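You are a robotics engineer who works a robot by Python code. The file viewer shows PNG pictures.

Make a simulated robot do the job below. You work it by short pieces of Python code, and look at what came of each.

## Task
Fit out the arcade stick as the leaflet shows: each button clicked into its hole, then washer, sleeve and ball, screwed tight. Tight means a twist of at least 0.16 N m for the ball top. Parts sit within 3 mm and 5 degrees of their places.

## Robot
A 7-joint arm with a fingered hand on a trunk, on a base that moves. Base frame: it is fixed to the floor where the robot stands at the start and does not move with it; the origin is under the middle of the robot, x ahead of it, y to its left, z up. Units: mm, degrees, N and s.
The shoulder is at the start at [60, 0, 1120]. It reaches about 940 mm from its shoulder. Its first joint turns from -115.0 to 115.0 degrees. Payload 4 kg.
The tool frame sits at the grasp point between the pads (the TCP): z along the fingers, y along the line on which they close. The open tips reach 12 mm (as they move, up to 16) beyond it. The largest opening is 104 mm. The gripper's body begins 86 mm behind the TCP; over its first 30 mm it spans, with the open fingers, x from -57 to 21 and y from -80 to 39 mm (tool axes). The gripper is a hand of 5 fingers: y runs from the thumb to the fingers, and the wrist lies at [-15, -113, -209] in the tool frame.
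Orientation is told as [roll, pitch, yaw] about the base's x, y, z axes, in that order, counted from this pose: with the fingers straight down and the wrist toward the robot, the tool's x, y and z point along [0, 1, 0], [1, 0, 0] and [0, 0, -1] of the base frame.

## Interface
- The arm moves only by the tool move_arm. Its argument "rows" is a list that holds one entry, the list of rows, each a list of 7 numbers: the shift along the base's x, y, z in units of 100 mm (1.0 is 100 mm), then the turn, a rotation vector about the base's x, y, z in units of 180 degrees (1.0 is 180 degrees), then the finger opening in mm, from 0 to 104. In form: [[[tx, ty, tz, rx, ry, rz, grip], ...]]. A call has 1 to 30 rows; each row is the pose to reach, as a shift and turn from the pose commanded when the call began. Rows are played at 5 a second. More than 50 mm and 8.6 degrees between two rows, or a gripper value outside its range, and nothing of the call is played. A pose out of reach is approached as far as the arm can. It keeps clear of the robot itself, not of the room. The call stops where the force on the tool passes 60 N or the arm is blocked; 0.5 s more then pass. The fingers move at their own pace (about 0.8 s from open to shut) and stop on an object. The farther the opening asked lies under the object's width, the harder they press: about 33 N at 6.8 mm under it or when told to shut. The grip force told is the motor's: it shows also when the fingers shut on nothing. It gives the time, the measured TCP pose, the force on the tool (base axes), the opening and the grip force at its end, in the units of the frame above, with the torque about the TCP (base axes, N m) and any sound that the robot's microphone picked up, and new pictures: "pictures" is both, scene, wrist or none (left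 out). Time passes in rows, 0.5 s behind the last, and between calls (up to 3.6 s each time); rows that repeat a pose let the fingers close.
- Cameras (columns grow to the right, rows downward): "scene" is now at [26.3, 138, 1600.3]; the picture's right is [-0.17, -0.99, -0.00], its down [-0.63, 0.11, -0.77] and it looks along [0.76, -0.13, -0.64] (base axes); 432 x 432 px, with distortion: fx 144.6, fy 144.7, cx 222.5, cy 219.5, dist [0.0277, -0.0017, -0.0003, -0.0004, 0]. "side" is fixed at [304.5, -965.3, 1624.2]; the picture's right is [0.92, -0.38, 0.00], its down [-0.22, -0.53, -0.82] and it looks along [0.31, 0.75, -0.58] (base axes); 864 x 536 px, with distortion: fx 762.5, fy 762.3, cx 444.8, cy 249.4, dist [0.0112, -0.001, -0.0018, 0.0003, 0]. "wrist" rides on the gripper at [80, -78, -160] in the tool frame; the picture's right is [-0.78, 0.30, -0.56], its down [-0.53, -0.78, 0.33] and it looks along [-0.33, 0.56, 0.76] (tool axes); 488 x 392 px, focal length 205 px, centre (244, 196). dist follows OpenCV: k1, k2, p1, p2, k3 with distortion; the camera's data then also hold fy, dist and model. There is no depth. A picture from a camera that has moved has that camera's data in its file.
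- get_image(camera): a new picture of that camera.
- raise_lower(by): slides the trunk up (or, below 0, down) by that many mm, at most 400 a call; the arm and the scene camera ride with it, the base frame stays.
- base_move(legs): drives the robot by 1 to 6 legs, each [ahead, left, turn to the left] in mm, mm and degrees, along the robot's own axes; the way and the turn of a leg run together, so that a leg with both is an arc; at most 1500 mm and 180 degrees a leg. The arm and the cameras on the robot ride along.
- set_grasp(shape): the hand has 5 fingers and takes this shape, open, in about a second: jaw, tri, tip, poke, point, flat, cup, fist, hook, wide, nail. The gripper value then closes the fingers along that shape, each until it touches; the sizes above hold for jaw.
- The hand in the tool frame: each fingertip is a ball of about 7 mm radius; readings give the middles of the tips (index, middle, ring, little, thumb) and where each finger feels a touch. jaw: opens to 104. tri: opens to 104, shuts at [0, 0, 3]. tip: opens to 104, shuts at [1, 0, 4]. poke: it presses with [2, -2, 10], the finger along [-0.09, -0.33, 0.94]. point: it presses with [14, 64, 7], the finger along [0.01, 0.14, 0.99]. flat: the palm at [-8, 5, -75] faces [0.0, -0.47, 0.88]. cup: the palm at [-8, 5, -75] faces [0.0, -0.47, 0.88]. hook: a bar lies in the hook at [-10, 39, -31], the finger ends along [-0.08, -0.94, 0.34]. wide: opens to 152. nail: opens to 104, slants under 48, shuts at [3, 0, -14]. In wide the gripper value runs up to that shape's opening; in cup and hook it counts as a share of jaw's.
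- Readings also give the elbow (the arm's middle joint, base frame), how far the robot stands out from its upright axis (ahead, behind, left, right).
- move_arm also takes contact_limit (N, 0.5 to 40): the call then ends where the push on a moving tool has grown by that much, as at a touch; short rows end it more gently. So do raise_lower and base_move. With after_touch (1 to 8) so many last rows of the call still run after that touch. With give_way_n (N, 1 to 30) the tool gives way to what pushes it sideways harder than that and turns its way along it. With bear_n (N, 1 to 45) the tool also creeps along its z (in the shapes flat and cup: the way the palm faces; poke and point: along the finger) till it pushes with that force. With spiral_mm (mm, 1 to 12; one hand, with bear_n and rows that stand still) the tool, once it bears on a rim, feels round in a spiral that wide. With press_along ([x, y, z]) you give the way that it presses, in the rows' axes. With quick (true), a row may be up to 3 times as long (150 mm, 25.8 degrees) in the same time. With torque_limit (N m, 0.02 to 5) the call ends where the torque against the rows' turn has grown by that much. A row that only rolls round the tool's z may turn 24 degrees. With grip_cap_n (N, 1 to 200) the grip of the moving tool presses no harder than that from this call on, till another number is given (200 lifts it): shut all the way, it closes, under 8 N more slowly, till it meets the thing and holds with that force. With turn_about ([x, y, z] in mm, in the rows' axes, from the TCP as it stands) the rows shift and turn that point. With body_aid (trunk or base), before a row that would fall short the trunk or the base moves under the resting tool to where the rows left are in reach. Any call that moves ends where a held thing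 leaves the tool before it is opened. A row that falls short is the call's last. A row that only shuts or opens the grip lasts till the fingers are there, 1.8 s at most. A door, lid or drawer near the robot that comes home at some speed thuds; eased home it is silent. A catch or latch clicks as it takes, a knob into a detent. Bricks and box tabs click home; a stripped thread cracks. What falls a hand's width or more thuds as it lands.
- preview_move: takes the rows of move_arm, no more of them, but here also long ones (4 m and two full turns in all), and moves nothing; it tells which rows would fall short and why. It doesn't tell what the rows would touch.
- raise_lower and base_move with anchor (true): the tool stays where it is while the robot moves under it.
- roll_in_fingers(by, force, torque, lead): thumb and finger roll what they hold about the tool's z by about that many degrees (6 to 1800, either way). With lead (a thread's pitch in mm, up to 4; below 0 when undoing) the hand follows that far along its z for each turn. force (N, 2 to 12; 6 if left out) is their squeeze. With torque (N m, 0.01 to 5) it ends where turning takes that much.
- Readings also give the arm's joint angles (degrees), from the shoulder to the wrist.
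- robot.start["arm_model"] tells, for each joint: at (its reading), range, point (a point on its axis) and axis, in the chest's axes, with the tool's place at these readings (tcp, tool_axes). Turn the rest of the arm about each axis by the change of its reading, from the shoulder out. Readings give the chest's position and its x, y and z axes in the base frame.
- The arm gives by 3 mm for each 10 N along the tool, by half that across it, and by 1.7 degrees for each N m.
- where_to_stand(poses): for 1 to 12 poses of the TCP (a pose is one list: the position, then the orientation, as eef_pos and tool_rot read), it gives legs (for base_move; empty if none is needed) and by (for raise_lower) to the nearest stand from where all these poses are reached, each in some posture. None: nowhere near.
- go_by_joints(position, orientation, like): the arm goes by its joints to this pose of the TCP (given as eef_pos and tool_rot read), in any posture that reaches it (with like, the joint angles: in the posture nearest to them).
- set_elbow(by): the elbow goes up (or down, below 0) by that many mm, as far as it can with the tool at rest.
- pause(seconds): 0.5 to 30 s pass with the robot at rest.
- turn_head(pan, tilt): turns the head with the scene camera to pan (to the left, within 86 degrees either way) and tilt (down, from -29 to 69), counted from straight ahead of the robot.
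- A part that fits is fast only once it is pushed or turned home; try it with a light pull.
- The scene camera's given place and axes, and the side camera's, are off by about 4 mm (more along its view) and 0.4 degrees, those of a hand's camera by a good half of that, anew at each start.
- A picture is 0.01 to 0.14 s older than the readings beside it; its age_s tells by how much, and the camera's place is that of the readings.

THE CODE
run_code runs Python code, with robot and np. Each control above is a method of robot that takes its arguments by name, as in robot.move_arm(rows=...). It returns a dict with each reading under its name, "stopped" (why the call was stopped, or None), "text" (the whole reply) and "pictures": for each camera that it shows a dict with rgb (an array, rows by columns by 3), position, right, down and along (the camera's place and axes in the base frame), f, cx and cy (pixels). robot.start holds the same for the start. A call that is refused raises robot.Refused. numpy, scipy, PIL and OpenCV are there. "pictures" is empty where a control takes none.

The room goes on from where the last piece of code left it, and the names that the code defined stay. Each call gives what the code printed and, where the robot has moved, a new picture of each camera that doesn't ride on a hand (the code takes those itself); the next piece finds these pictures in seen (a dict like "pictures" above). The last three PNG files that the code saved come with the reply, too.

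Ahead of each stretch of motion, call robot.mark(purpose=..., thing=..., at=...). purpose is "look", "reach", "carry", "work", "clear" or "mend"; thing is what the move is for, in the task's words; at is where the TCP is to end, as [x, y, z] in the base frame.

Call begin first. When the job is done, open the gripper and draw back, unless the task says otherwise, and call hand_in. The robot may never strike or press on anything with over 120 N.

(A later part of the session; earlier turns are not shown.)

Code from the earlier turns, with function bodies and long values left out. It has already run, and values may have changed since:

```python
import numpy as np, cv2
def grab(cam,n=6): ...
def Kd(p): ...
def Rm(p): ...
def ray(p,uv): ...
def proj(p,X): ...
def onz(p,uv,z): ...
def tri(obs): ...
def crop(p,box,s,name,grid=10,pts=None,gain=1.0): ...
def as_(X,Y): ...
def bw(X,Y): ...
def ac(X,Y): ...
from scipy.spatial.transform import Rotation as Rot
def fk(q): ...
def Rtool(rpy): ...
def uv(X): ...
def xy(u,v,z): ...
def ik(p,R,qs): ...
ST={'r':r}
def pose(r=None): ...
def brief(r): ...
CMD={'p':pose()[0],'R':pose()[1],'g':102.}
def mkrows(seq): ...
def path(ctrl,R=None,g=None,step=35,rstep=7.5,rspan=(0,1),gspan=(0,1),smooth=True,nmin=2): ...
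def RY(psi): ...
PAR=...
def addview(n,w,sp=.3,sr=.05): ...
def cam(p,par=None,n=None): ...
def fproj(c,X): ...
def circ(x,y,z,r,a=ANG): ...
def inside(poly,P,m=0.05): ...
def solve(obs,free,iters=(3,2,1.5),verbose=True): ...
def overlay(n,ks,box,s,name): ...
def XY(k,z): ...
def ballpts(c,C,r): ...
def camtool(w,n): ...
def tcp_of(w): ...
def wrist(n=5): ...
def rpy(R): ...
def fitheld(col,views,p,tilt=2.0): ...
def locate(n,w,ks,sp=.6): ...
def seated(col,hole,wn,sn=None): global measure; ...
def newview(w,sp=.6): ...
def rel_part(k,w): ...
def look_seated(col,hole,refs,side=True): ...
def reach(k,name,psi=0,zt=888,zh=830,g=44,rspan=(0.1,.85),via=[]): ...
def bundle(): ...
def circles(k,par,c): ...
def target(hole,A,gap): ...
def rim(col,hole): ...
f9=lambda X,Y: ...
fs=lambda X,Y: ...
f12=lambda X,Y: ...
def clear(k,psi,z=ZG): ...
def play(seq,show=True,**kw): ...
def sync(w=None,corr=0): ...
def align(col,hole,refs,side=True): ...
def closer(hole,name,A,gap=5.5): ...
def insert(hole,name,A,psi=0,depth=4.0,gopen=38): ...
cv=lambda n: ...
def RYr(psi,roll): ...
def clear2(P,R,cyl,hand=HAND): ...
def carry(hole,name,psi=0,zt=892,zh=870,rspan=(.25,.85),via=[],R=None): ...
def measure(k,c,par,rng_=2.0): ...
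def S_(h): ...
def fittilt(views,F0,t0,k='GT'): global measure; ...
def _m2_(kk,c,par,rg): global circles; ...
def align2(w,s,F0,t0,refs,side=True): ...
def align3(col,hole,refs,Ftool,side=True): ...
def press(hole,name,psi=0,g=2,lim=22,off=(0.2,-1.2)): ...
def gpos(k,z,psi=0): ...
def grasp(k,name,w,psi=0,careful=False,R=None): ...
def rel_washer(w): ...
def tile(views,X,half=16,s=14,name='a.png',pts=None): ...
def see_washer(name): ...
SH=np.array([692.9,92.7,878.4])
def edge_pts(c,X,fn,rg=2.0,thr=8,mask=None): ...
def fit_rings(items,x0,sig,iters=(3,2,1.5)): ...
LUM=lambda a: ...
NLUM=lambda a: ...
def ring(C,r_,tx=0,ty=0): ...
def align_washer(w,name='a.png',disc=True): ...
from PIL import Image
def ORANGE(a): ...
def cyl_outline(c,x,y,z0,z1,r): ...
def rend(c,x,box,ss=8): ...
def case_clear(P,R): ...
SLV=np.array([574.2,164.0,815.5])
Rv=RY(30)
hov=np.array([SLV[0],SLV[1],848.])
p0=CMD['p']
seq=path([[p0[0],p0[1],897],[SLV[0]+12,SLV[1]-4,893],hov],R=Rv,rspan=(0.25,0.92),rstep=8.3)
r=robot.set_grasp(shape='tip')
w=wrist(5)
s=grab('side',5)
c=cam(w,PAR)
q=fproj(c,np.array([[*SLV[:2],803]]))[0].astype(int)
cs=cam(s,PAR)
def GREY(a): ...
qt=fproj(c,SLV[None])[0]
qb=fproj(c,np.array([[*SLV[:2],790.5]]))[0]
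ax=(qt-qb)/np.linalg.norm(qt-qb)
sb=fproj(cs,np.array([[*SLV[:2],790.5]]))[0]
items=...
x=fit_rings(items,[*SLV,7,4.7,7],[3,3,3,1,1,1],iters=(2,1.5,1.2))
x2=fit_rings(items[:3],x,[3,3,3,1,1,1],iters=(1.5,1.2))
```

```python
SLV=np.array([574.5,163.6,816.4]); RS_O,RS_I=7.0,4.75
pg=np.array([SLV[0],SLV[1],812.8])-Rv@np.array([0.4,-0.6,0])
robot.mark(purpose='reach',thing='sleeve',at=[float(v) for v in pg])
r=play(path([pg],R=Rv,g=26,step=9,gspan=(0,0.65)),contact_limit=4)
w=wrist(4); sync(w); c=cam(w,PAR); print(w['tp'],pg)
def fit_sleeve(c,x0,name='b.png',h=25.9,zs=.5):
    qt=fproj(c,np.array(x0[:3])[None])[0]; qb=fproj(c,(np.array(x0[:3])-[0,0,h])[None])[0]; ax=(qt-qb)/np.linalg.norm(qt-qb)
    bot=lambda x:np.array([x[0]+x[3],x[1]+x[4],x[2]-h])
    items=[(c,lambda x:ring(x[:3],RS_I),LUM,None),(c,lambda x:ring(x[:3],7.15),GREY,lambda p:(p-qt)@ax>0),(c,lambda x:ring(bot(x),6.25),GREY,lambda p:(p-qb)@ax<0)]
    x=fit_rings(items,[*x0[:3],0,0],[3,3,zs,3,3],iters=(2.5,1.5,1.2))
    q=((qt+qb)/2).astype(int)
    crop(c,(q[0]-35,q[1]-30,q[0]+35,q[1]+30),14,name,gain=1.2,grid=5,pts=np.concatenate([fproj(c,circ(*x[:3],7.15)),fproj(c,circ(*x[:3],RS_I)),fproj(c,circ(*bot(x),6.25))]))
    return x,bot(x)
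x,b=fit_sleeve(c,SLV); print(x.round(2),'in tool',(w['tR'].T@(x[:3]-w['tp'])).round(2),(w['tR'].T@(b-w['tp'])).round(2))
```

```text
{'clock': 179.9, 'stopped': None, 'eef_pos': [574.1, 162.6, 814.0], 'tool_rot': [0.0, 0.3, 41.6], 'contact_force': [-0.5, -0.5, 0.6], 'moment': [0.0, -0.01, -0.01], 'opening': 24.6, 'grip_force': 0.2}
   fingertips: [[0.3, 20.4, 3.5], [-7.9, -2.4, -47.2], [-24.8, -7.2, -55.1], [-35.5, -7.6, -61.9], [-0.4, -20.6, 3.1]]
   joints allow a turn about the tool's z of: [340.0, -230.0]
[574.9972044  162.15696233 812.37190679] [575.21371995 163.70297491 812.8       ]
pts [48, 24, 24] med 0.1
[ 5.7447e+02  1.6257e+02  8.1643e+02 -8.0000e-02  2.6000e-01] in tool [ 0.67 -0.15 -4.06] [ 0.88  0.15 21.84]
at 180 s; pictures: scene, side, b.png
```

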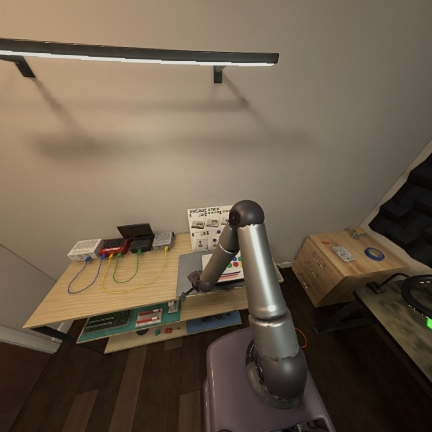

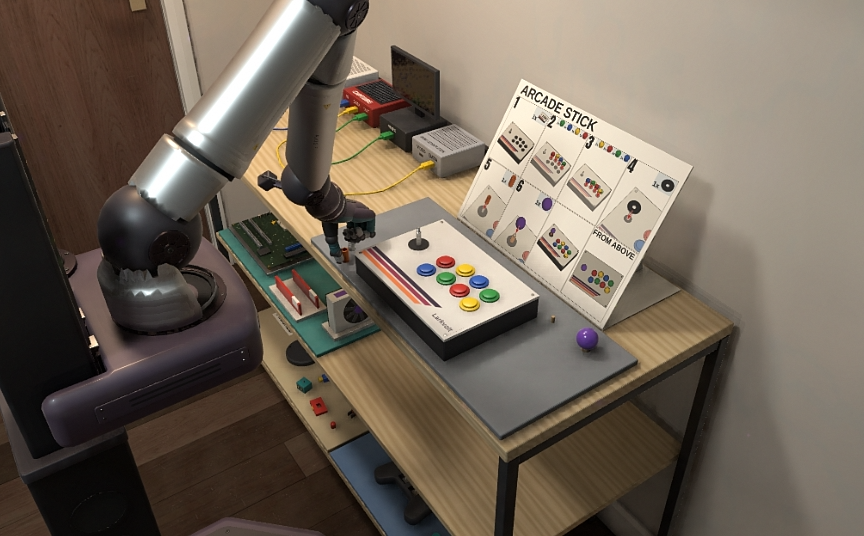

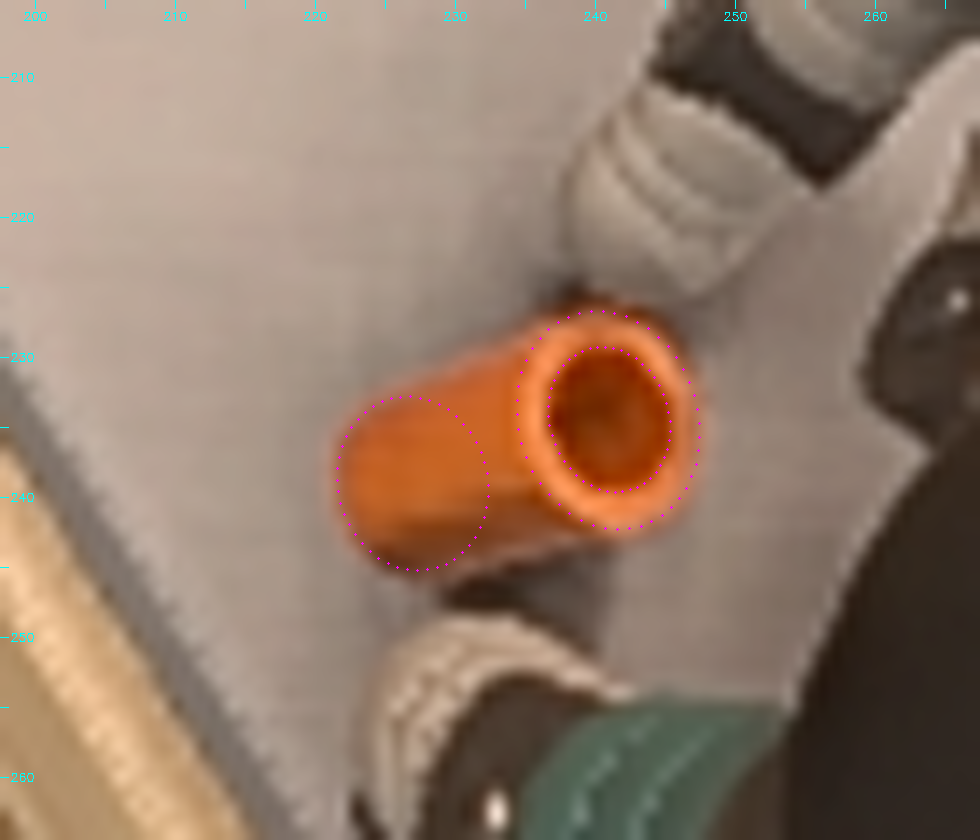

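```python
robot.mark(purpose='reach',thing='sleeve',at=[float(v) for v in CMD['p']])
r=play([(CMD['p'].copy(),CMD['R'],0)],grip_cap_n=7.5)
w=wrist(4); sync(w); c=cam(w,PAR)
x,b=fit_sleeve(c,x); print(x.round(2),'in tool',(w['tR'].T@(x[:3]-w['tp'])).round(2),(w['tR'].T@(b-w['tp'])).round(2))
```

```text
{'clock': 181.1, 'stopped': None, 'eef_pos': [573.9, 162.7, 814.2], 'tool_rot': [0.0, 0.3, 41.6], 'contact_force': [0.2, 0.2, -0.5], 'moment': [0.0, -0.04, 0.0], 'opening': 8.8, 'grip_force': 7.4}
   mean force: [0.05, 0.11, 0.16]
   fingertips: [[0.7, 9.2, 4.3], [-7.4, -3.2, -49.9], [-24.2, -6.7, -58.2], [-35.7, -8.0, -64.0], [-0.4, -14.1, 3.4]]
   touch: [[1.1, 4.5, 3.8], -, -, -, [0.0, -8.6, 2.8]]
   joints allow a turn about the tool's z of: [340.0, -230.0]
pts [48, 24, 21] med 0.1
[ 5.7418e+02  1.6134e+02  8.1641e+02 -4.2000e-01  4.0000e-02] in tool [-0.2  -1.09 -3.91] [ 0.08 -1.2  21.99]
at 181 s; pictures: scene, side, b.png
```

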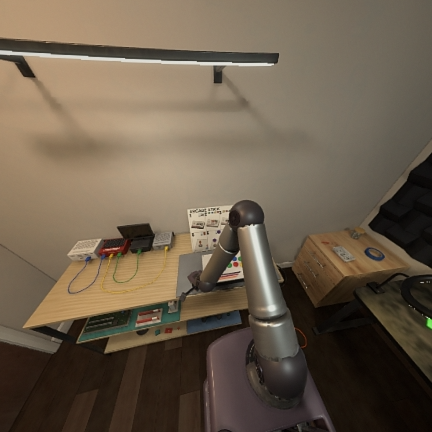

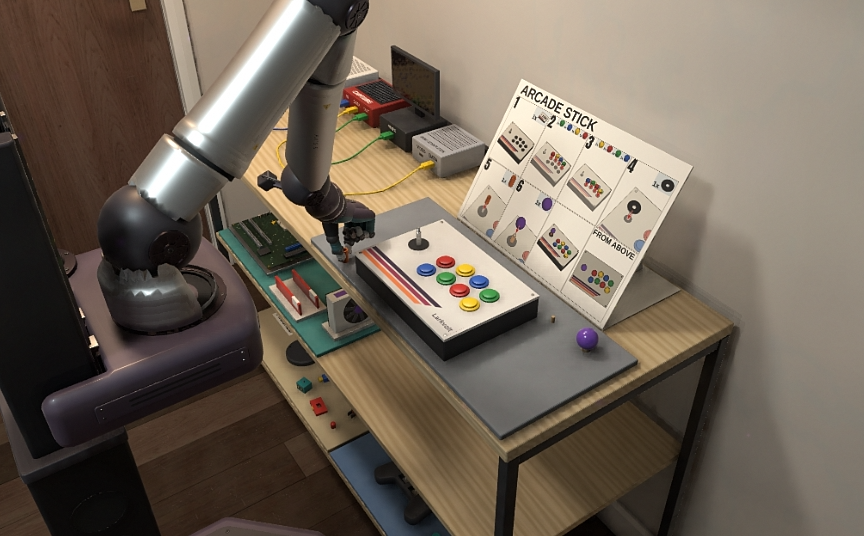

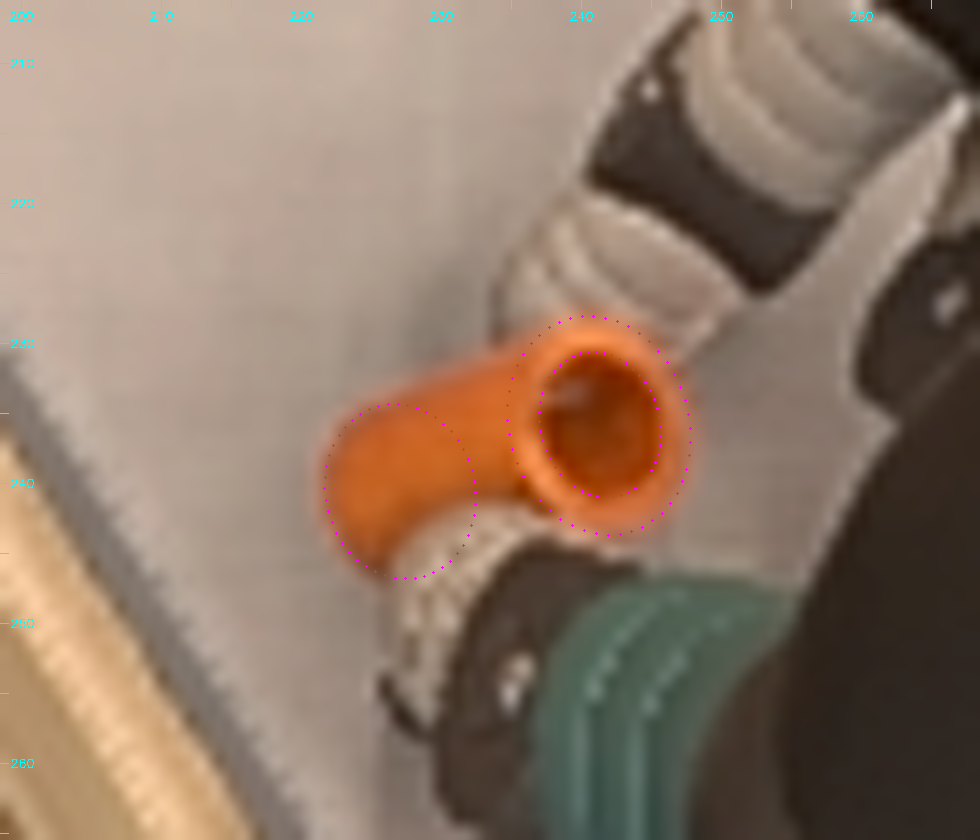

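```python
st_top=w['tR'].T@(x[:3]-w['tp']); st_bot=w['tR'].T@(b-w['tp'])
p0=CMD['p'].copy()
hov=np.array([SH[0],SH[1],878.4+9])-Rv@st_bot
robot.mark(purpose='carry',thing='sleeve',at=[float(hov[0]),float(hov[1]),866.0])
seq=path([[p0[0],p0[1],880],[hov[0]-45,hov[1]+27,915],hov],R=Rv,step=24)
print(len(seq),[tuple(p.round(0)) for p,_,_ in seq][:14])
r=play(seq)
w=wrist(5); sync(w); c=cam(w,PAR); print(w['tp'],hov)
s=grab('side',6); cs=cam(s,PAR)
x,b=fit_sleeve(c,w['tp']+w['tR']@st_top); print(x.round(2),'in tool',(w['tR'].T@(x[:3]-w['tp'])).round(2),(w['tR'].T@(b-w['tp'])).round(2))
crop(cs,(390,190,450,255),15,'c.png',gain=1.2,grid=5,pts=np.concatenate([fproj(cs,circ(*SH[:2],842.5,19.2)),fproj(cs,circ(*b,7))]))
```

```text
11 [(np.float64(575.0), np.float64(163.0), np.float64(824.0)), (np.float64(575.0), np.float64(163.0), np.float64(839.0)), (np.float64(576.0), np.float64(162.0), np.float64(858.0)), (np.float64(581.0), np.float64(159.0), np.float64(879.0)), (np.float64(598.0), np.float64(149.0), np.float64(891.0)), (np.float64(617.0), np.float64(138.0), np.float64(900.0)), (np.float64(636.0), np.float64(128.0), np.float64(908.0)), (np.float64(655.0), np.float64(117.0), np.float64(913.0)), (np.float64(671.0), np.float64(107.0), np.float64(912.0)), (np.float64(684.0), np.float64(99.0), np.float64(911.0)), (np.float64(694.0), np.float64(93.0), np.float64(909.0))]
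{'clock': 183.7, 'stopped': None, 'eef_pos': [696.2, 90.7, 910.3], 'tool_rot': [-0.2, -0.1, 42.1], 'contact_force': [-0.2, -0.2, 0.0], 'moment': [0.01, 0.02, 0.02], 'opening': 6.6, 'grip_force': 7.9}
   fingertips: [[1.3, 10.5, 4.3], [-8.1, -1.5, -59.0], [-25.3, -3.8, -65.0], [-36.7, -4.9, -71.0], [-0.7, -12.8, 2.8]]
   touch: [[0.3, 6.1, 4.2], -, -, -, [-0.2, -7.0, 3.5]]
   joints allow a turn about the tool's z of: [30.0, -200.0]
[695.85839161  91.75925523 907.63173808] [693.85024853  93.43934001 909.39308287]
pts [40, 26, 22] med 0.13
[ 6.9582e+02  9.1860e+01  9.1149e+02 -1.0500e+00 -5.4000e-01] in tool [ 0.08  0.04 -3.86] [ 0.5  -1.1  22.04]
at 184 s; pictures: scene, side, b.png, c.png
```

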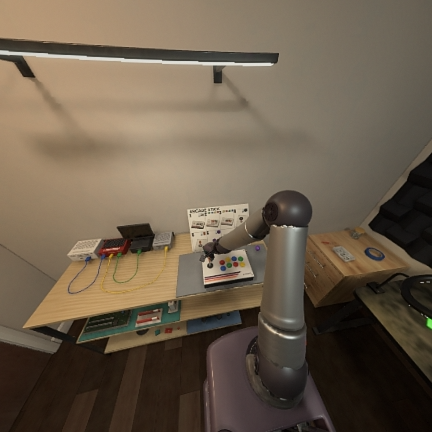

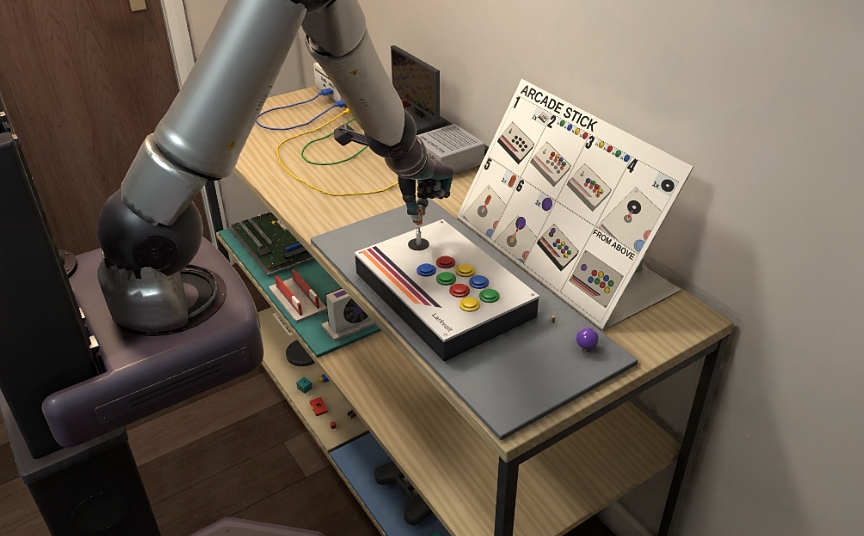

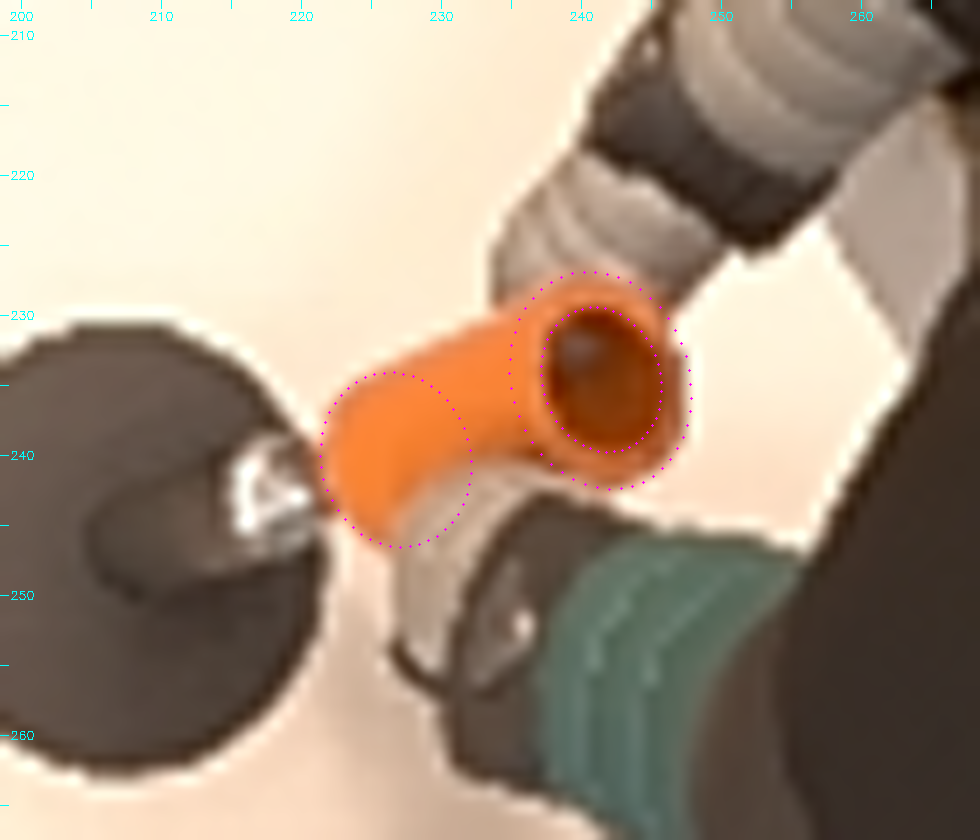

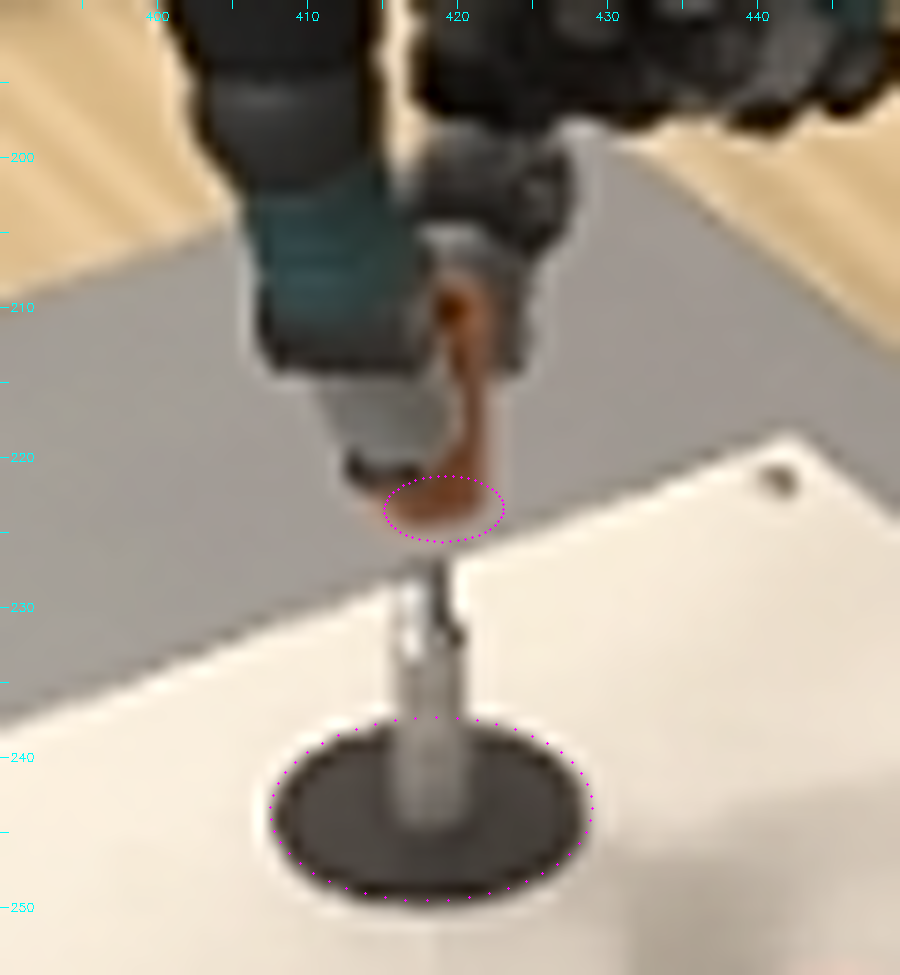

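```python
def fit_wash(c,mask=None,z=842.6,zs=.6):
    return fit_rings([(c,lambda y:ring(y[:3],y[3]),LUM,mask)],[692.98,92.55,z,19.0],[3,3,zs,.15],iters=(4,2,1.5))
y=fit_wash(c,mask=lambda p:not(p[0]>216 and 235<p[1]<249)); print('washer seen',y.round(2))
y2=fit_wash(c,mask=lambda p:not(p[0]>216 and 235<p[1]<249),zs=3); print('washer seen, z free',y2.round(2))
ys=fit_wash(cs,mask=lambda p:not(414<p[0]<422 and p[1]<241)); print('side',ys.round(2))
sh=np.array([y[0],y[1],y[2]+35.8]); print('bottom',b.round(2),'to go',(sh-b).round(2))
crop(c,(185,220,255,270),15,'b.png',gain=1.0,grid=5,pts=np.concatenate([fproj(c,X) for X in (circ(*y),circ(*y[:3],4.45),circ(*sh,2.9),circ(*(sh-[0,0,9]),4.45),circ(*b,6.25))]))
print(r['text'])
```

```text
pts [40] med 0.11
washer seen [693.77  91.96 842.47  18.89]
pts [40] med 0.11
washer seen, z free [694.33  91.9  841.25  18.94]
pts [42] med 0.1
side [692.16  91.47 842.54  19.05]
bottom [694.77  91.32 885.59] to go [-0.99  0.64 -7.32]
clock: 183.7
eef_pos: [696.2, 90.7, 910.3]
tool_rot: [-0.2, -0.1, 42.1]
contact_force: [-0.2, -0.2, 0.0]
moment: [0.01, 0.02, 0.02]
opening: 6.6
grip_force: 7.9
shape: tip
fingertips: [[1.3, 10.5, 4.3], [-8.1, -1.5, -59.0], [-25.3, -3.8, -65.0], [-36.7, -4.9, -71.0], [-0.7, -12.8, 2.8]]
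touch: [[0.3, 6.1, 4.2], -, -, -, [-0.2, -7.0, 3.5]]
joint angles: [13.2, 35.9, 27.4, 115.0, 21.2, -2.6, -46.7]
elbow: [476.0, -138.2, 1401.8]
joints allow a turn about the tool's z of: [30.0, -200.0]
trunk travel left (down, up): [-702.0, 288.0]
robot x, y, heading: [212.4, -149.5, 12.1]
stands out: [576.0, 276.0, 276.0, 276.0]
chest position: [213.4, -147.9, 1122.0]
chest axes: [[0.9771, 0.2128, -0.0016], [-0.2128, 0.9771, -0.0005], [0.0014, 0.0009, 1.0]]
head pan, tilt: [-9.6, 39.7]
at 184 s; pictures: b.png
```

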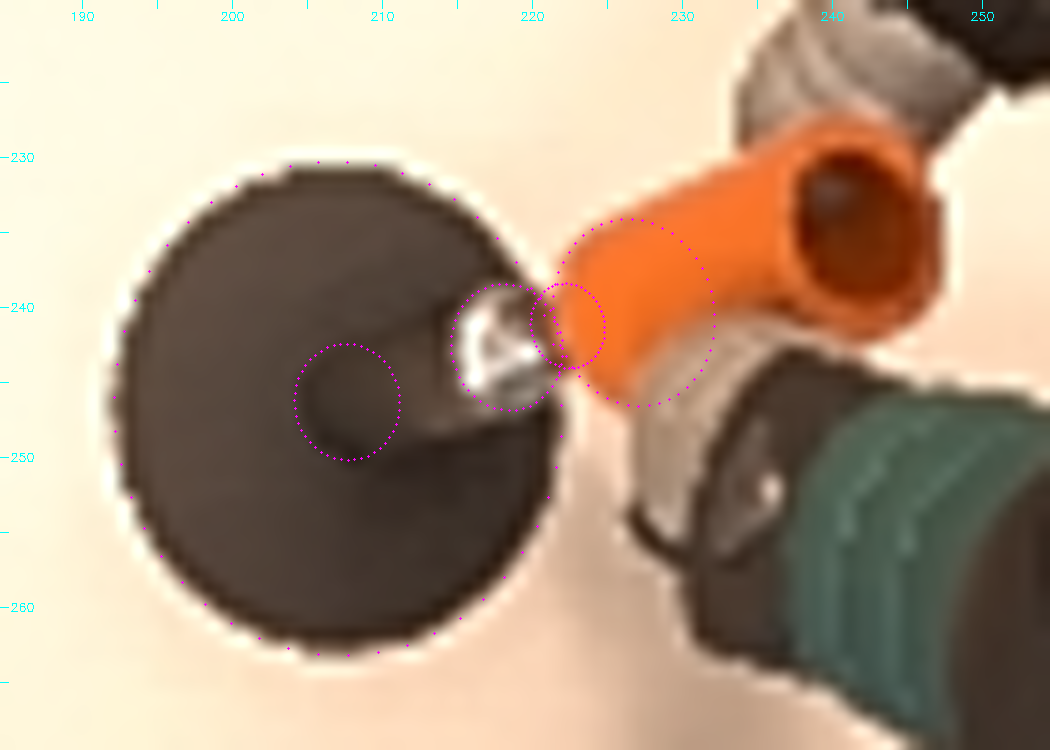

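```python
a=(x[:3]-b)/np.linalg.norm(x[:3]-b); rv=np.cross(a,[0,0,1.])*0.9
Rc=Rot.from_rotvec(rv).as_matrix(); Rn=Rc@CMD['R']
lever=w['tp']-b
dxy=np.array([-0.55,0.35,0])+(Rc@lever-lever)
p1=CMD['p']+dxy+[0,0,-4]; p2=CMD['p']+dxy+[0,0,-42.0]
print(np.degrees(rv).round(2),dxy.round(2))
robot.mark(purpose='carry',thing='sleeve',at=[float(v) for v in p2])
seq=path([p1],R=Rn,step=2.5,nmin=2)
n=10; seq+=[(p1+(p2-p1)*(i+1)/n,Rn,0) for i in range(n)]
r=play(seq,contact_limit=2.5)
w=wrist(5); sync(w); c=cam(w,PAR); print(w['tp'])
s=grab('side',6); cs=cam(s,PAR)
x,b=fit_sleeve(c,w['tp']+w['tR']@st_top); print(x.round(2),b.round(2),'in tool',(w['tR'].T@(x[:3]-w['tp'])).round(2),(w['tR'].T@(b-w['tp'])).round(2))
crop(cs,(390,190,450,255),15,'c.png',gain=1.2,grid=5)
```

```text
[ 1.07 -2.09  0.  ] [-1.36 -0.06  0.03]
{'clock': 186.5, 'stopped': "stopped in row 11: the force on the tool changed by as much as was asked; the commanded pose now lies on the row's line, as far along as the tool got", 'eef_pos': [692.9, 92.5, 878.6], 'tool_rot': [-0.8, -2.5, 42.1], 'contact_force': [2.1, -0.1, 0.0], 'moment': [0.01, -0.02, -0.01], 'opening': 6.5, 'grip_force': 7.2}
   fingertips: [[1.4, 10.6, 5.3], [-8.1, -1.5, -59.0], [-25.3, -3.8, -65.0], [-36.7, -4.9, -71.0], [-0.7, -12.4, 3.4]]
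   touch: [[1.6, 5.7, 4.4], -, -, -, [0.2, -6.9, 2.8]]
   joints allow a turn about the tool's z of: [360.0, -200.0]
   stopped in row 11: the force on the tool changed by as much as was asked; the commanded pose now lies on the row's line, as far along as the tool got
[693.70835203  92.91594808 878.82779347]
pts [43, 25, 18] med 0.11
[ 6.9355e+02  9.3430e+01  8.8270e+02  7.1000e-01 -1.2600e+00] [694.26  92.17 856.8 ] in tool [ 0.43  0.39 -3.87] [-0.62 -1.03 22.01]
at 187 s; pictures: scene, side, b.png, c.png
```

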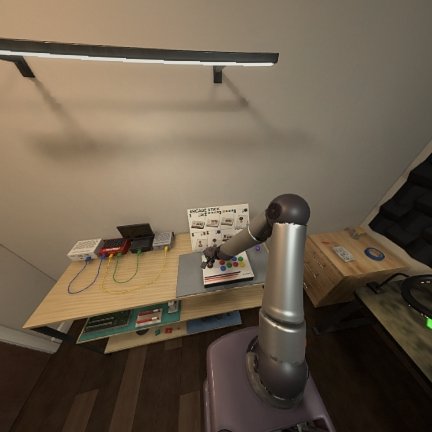

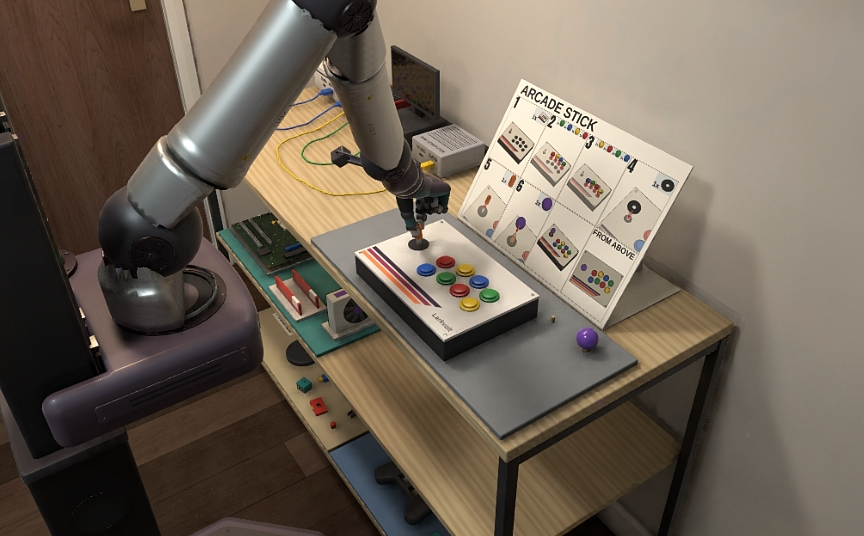

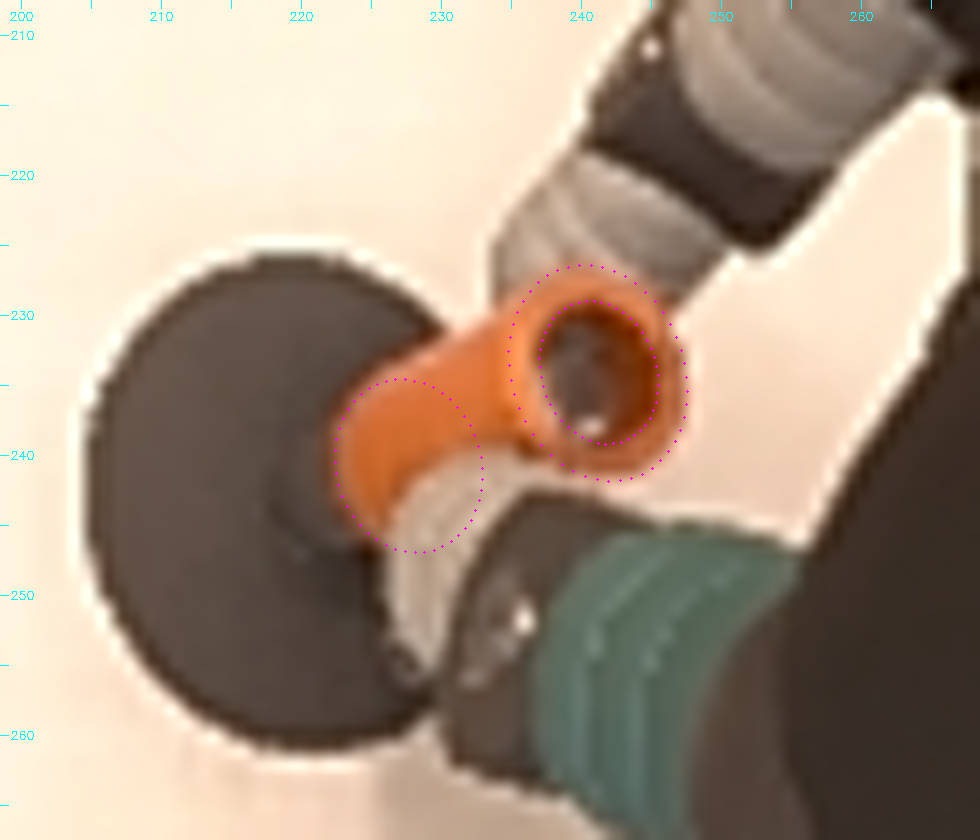

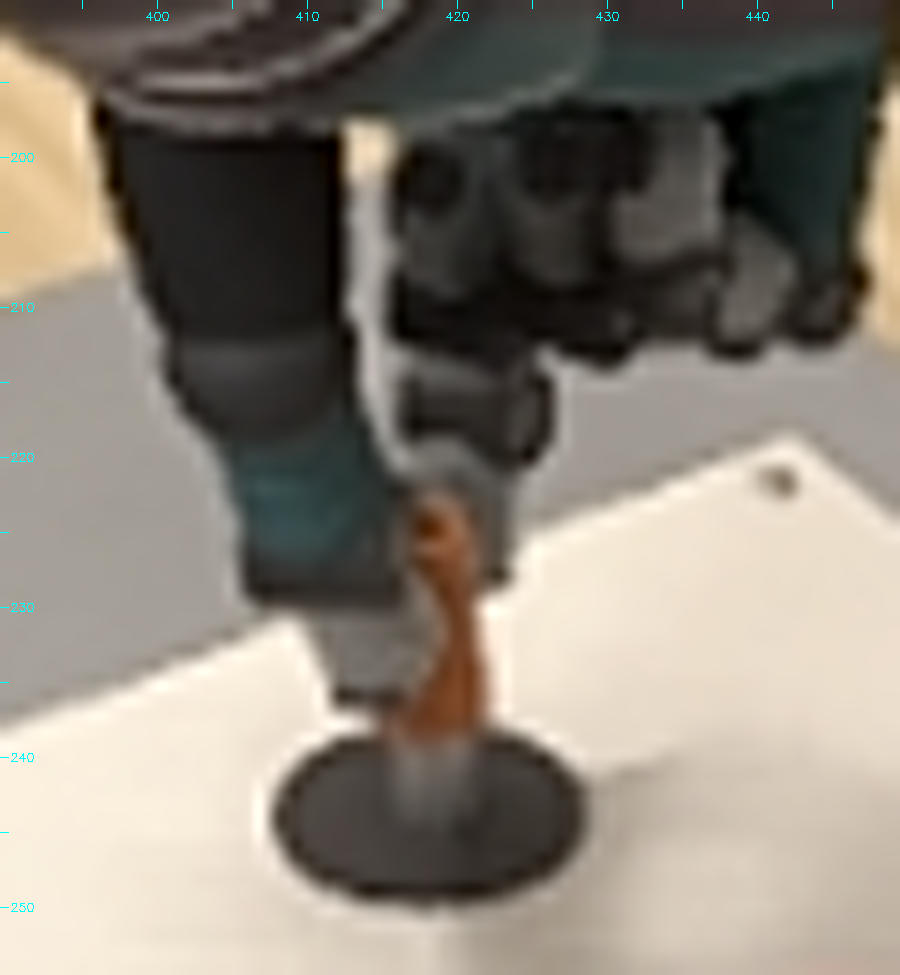

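```python
p1=CMD['p']+[0.6,-0.4,-3]; p2=p1+[0,0,-10.6]
robot.mark(purpose='carry',thing='sleeve',at=[float(v) for v in p2])
seq=[(p1,CMD['R'],0)]+[(p1+(p2-p1)*t,CMD['R'],0) for t in (.33,.63,.86,1)]
r=play(seq,contact_limit=4)
w=wrist(5); sync(w); c=cam(w,PAR); print(w['tp'])
s=grab('side',6); cs=cam(s,PAR)
x,b=fit_sleeve(c,w['tp']+w['tR']@st_top); print(x.round(2),b.round(2),'in tool',(w['tR'].T@(x[:3]-w['tp'])).round(2),(w['tR'].T@(b-w['tp'])).round(2))
crop(cs,(390,190,450,255),15,'c.png',gain=1.2,grid=5)
```

```text
{'clock': 188.1, 'stopped': None, 'eef_pos': [692.7, 91.4, 867.0], 'tool_rot': [-0.8, -2.5, 42.1], 'contact_force': [2.8, 0.2, 0.9], 'moment': [0.05, 0.02, -0.04], 'opening': 6.5, 'grip_force': 8.0}
   fingertips: [[1.4, 10.6, 5.3], [-8.1, -1.5, -59.0], [-25.3, -3.8, -65.0], [-36.7, -4.9, -71.0], [-0.7, -12.4, 3.4]]
   touch: [[0.9, 6.3, 5.1], -, -, -, [-0.7, -5.5, 3.4]]
   joints allow a turn about the tool's z of: [360.0, -200.0]
[692.63986869  93.20036675 865.44948534]
pts [21, 18, 18] med 0.11
[ 6.9338e+02  9.3160e+01  8.6935e+02 -3.1000e-01 -2.1000e-01] [693.07  92.95 843.45] in tool [-0.58  0.69 -3.87] [-0.16 -0.8  21.99]
at 188 s; pictures: scene, side, b.png, c.png
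```

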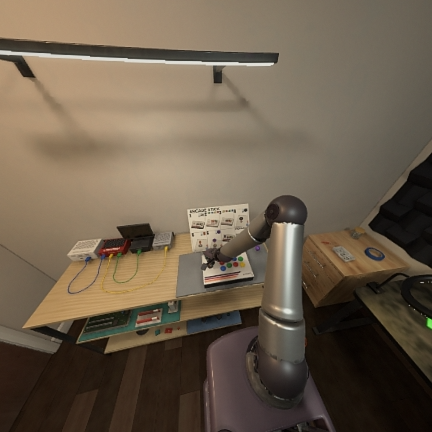

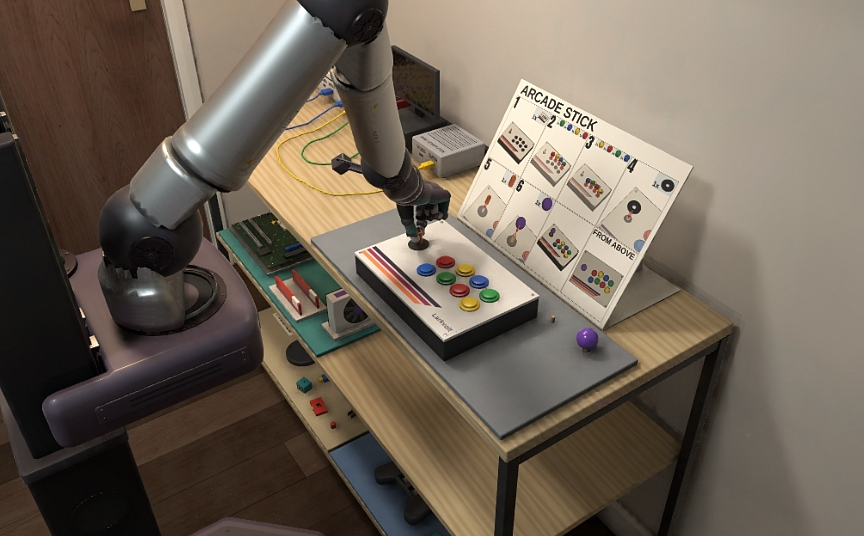

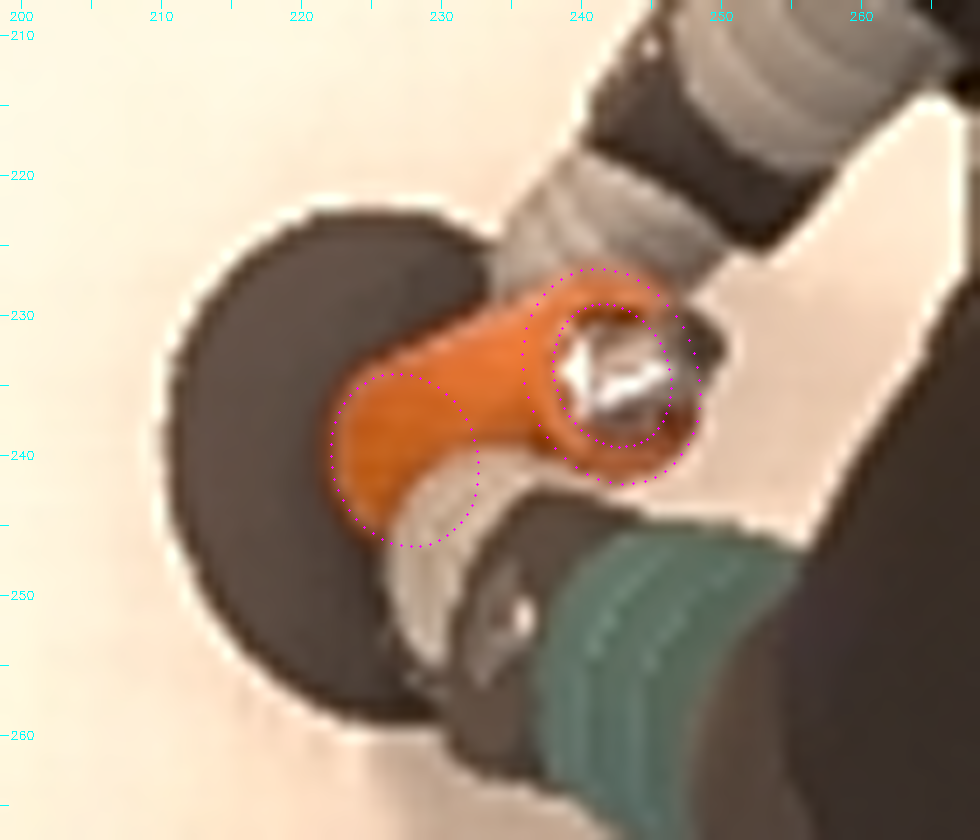

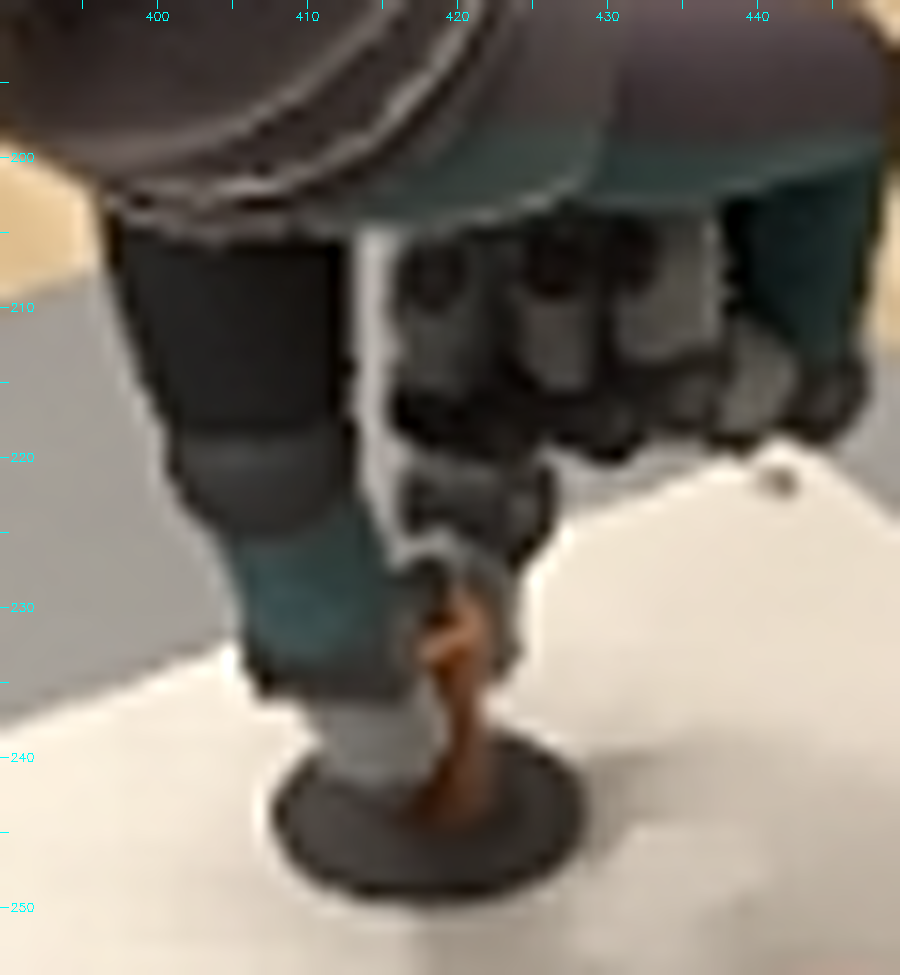

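```python
BALL=np.array([859.7,-213.9,814.3]); Rb=RY(0)
print(XY('ball',814.3) if True else '', {k:round(v,2) for k,v in PAR.items() if 'ball' in k})
p0=CMD['p'].copy()
hovb=BALL+[0,0,3.5+30]
g0=CMD['g']; CMD['g']=30
seq=path([[p0[0],p0[1],905],xy([775,-310,905]) if False else [820,-140,900],hovb],R=Rb,g=52,rspan=(0.2,0.9),gspan=(0.1,0.6),step=36)
CMD['g']=g0
for p,R,g in seq: print(p.round(0),uv(p)[:2].round(0),round(g),case_clear(p,R)[0],clear2(p,R,{})[:1])
print(robot.preview_move(rows=mkrows(seq))['text'])
```

```text
[ 859.73920816 -213.91241207  814.3       ] {'rball': np.float64(16.53), 'zball': np.float64(814.26), 'ballx': np.float64(859.74), 'bally': np.float64(-213.91)}
[694.  93. 881.] [698. -52.] 30 (np.float64(28.4), 'th') [('Cth', 28.0)]
[697.  87. 901.] [700. -59.] 32 (np.float64(47.9), 'th') [('Cth', 47.5)]
[709.  64. 904.] [707. -83.] 35 (np.float64(51.5), 'th') [('Cth', 51.2)]
[723.  38. 904.] [ 716. -112.] 38 (np.float64(51.2), 'th') [('Cth', 50.9)]
[739.   9. 903.] [ 725. -144.] 41 (np.float64(50.6), 'th') [('Cth', 50.4)]
[756. -22. 903.] [ 735. -177.] 44 (np.float64(50.1), 'th') [('Cth', 49.9)]
[773. -53. 902.] [ 745. -211.] 48 (np.float64(49.5), 'th') [('Cth', 49.3)]
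[790. -84. 901.] [ 755. -245.] 51 (np.float64(48.9), 'th') [('Cth', 48.8)]
[ 806. -115.  900.] [ 765. -279.] 52 (np.float64(48.2), 'th') [('Cth', 48.1)]
[ 822. -143.  895.] [ 774. -309.] 52 (np.float64(49.3), 'idx') [('Cidx', 48.4)]
[ 834. -166.  881.] [ 782. -335.] 52 (np.float64(54.4), 'th') [('Cidx', 52.1)]
[ 845. -186.  867.] [ 788. -356.] 52 (np.float64(66.1), 'th') [('LmDIP', 59.9)]
[ 853. -202.  856.] [ 793. -374.] 52 (np.float64(80.0), 'th') [('LmDIP', 50.0)]
[ 860. -214.  848.] [ 797. -387.] 52 (np.float64(91.6), 'thIP') [('LmDIP', 42.7)]
every row is in reach
fingertips at the last pose, as now bent (base frame): [[869.0, -210.0, 843.0], [858.0, -222.0, 907.0], [859.0, -239.0, 913.0], [861.0, -251.0, 919.0], [846.0, -216.0, 845.0]]
at 188 s; pictures: scene, side
```

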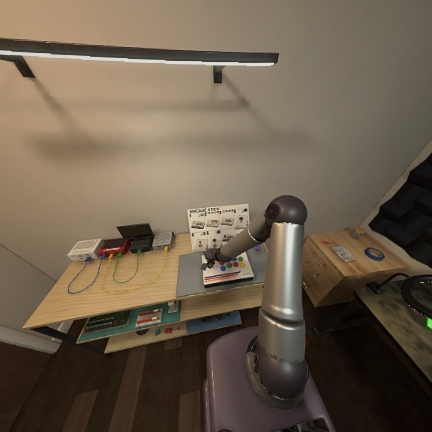

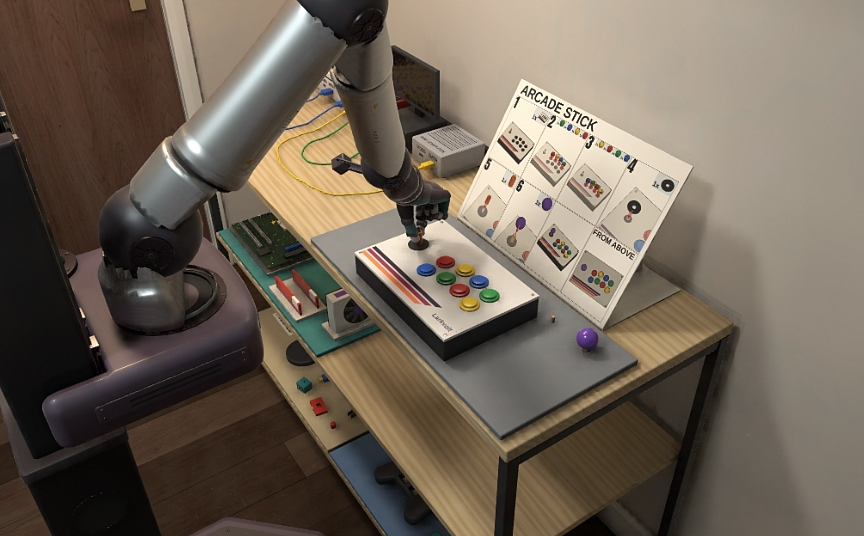

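```python
robot.mark(purpose='clear',thing='sleeve',at=[float(v) for v in CMD['p']])
r=play([(CMD['p'].copy(),CMD['R'],30)])
w=wrist(5); sync(w); c=cam(w,PAR); W_sleeve=w
x,b=fit_sleeve(c,[693,92.8,868.8],name='a.png',zs=1.5); print('sleeve',x.round(2),b.round(2))
p0=CMD['p'].copy()
robot.mark(purpose='reach',thing='ball top',at=[float(BALL[0]),float(BALL[1]),817.8])
seq=path([[p0[0],p0[1],910],[820,-140,902],hovb],R=Rb,g=52,rspan=(0.2,0.9),gspan=(0.1,0.6),step=34)
r=play(seq)
w=wrist(5); sync(w); c=cam(w,PAR); print(w['tp'],hovb)
s=grab('side',8); cs=cam(s,PAR); S_sleeve=s
def sph(c,C,r_):
    d=np.array(C)-c['position']; L=np.linalg.norm(d); d/=L
    e1=np.cross(d,[0,0,1.]); e1/=np.linalg.norm(e1); e2=np.cross(d,e1)
    a=np.linspace(0,2*np.pi,60,endpoint=False); rr=r_*np.sqrt(1-(r_/L)**2)
    return np.array(C)-d*r_*r_/L+rr*(np.outer(np.cos(a),e1)+np.outer(np.sin(a),e2))
q=fproj(c,BALL[None])[0].astype(int)
crop(c,(q[0]-45,q[1]-40,q[0]+45,q[1]+40),11,'b.png',gain=1.2,pts=fproj(c,sph(c,BALL,16.5)))
crop(cs,(395,215,440,255),20,'c.png',gain=1.2,grid=5,pts=np.concatenate([fproj(cs,circ(*SH[:2],842.5,19.2)),fproj(cs,circ(*SH[:2],868.8,7)),fproj(cs,circ(*SH[:2],878.4,2.9))]))
```

```text
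{'clock': 189.7, 'stopped': None, 'eef_pos': [692.4, 91.2, 866.5], 'tool_rot': [-0.8, -2.5, 42.1], 'contact_force': [-0.2, 0.4, -0.5], 'moment': [0.05, 0.0, -0.02], 'opening': 30.4, 'grip_force': 0.1}
   mean force: [0.79, -0.02, 0.23]
   fingertips: [[-0.4, 22.3, 4.7], [-8.9, -4.3, -48.1], [-24.8, -6.2, -55.7], [-37.5, -7.3, -61.4], [-0.2, -22.9, 2.5]]
   joints allow a turn about the tool's z of: [360.0, -200.0]
pts [25, 16, 24] med 0.12
sleeve [ 6.9321e+02  9.3030e+01  8.6896e+02 -2.9000e-01 -9.0000e-02] [692.92  92.94 843.06]
{'clock': 193.9, 'stopped': None, 'eef_pos': [857.9, -213.3, 848.2], 'tool_rot': [0.2, -0.1, 11.9], 'contact_force': [0.2, -0.2, 0.1], 'moment': [0.01, 0.03, 0.01], 'opening': 50.8, 'grip_force': 0.0}
   fingertips: [[-0.2, 32.8, 4.2], [-8.4, -3.5, -47.3], [-25.2, -6.8, -54.9], [-35.5, -7.7, -62.3], [0.1, -32.8, 2.7]]
   joints allow a turn about the tool's z of: [170.0, -120.0]
[ 857.54989406 -212.40959656  847.09395931] [ 859.7 -213.9  847.8]
at 194 s; pictures: scene, side, a.png, b.png, c.png
```

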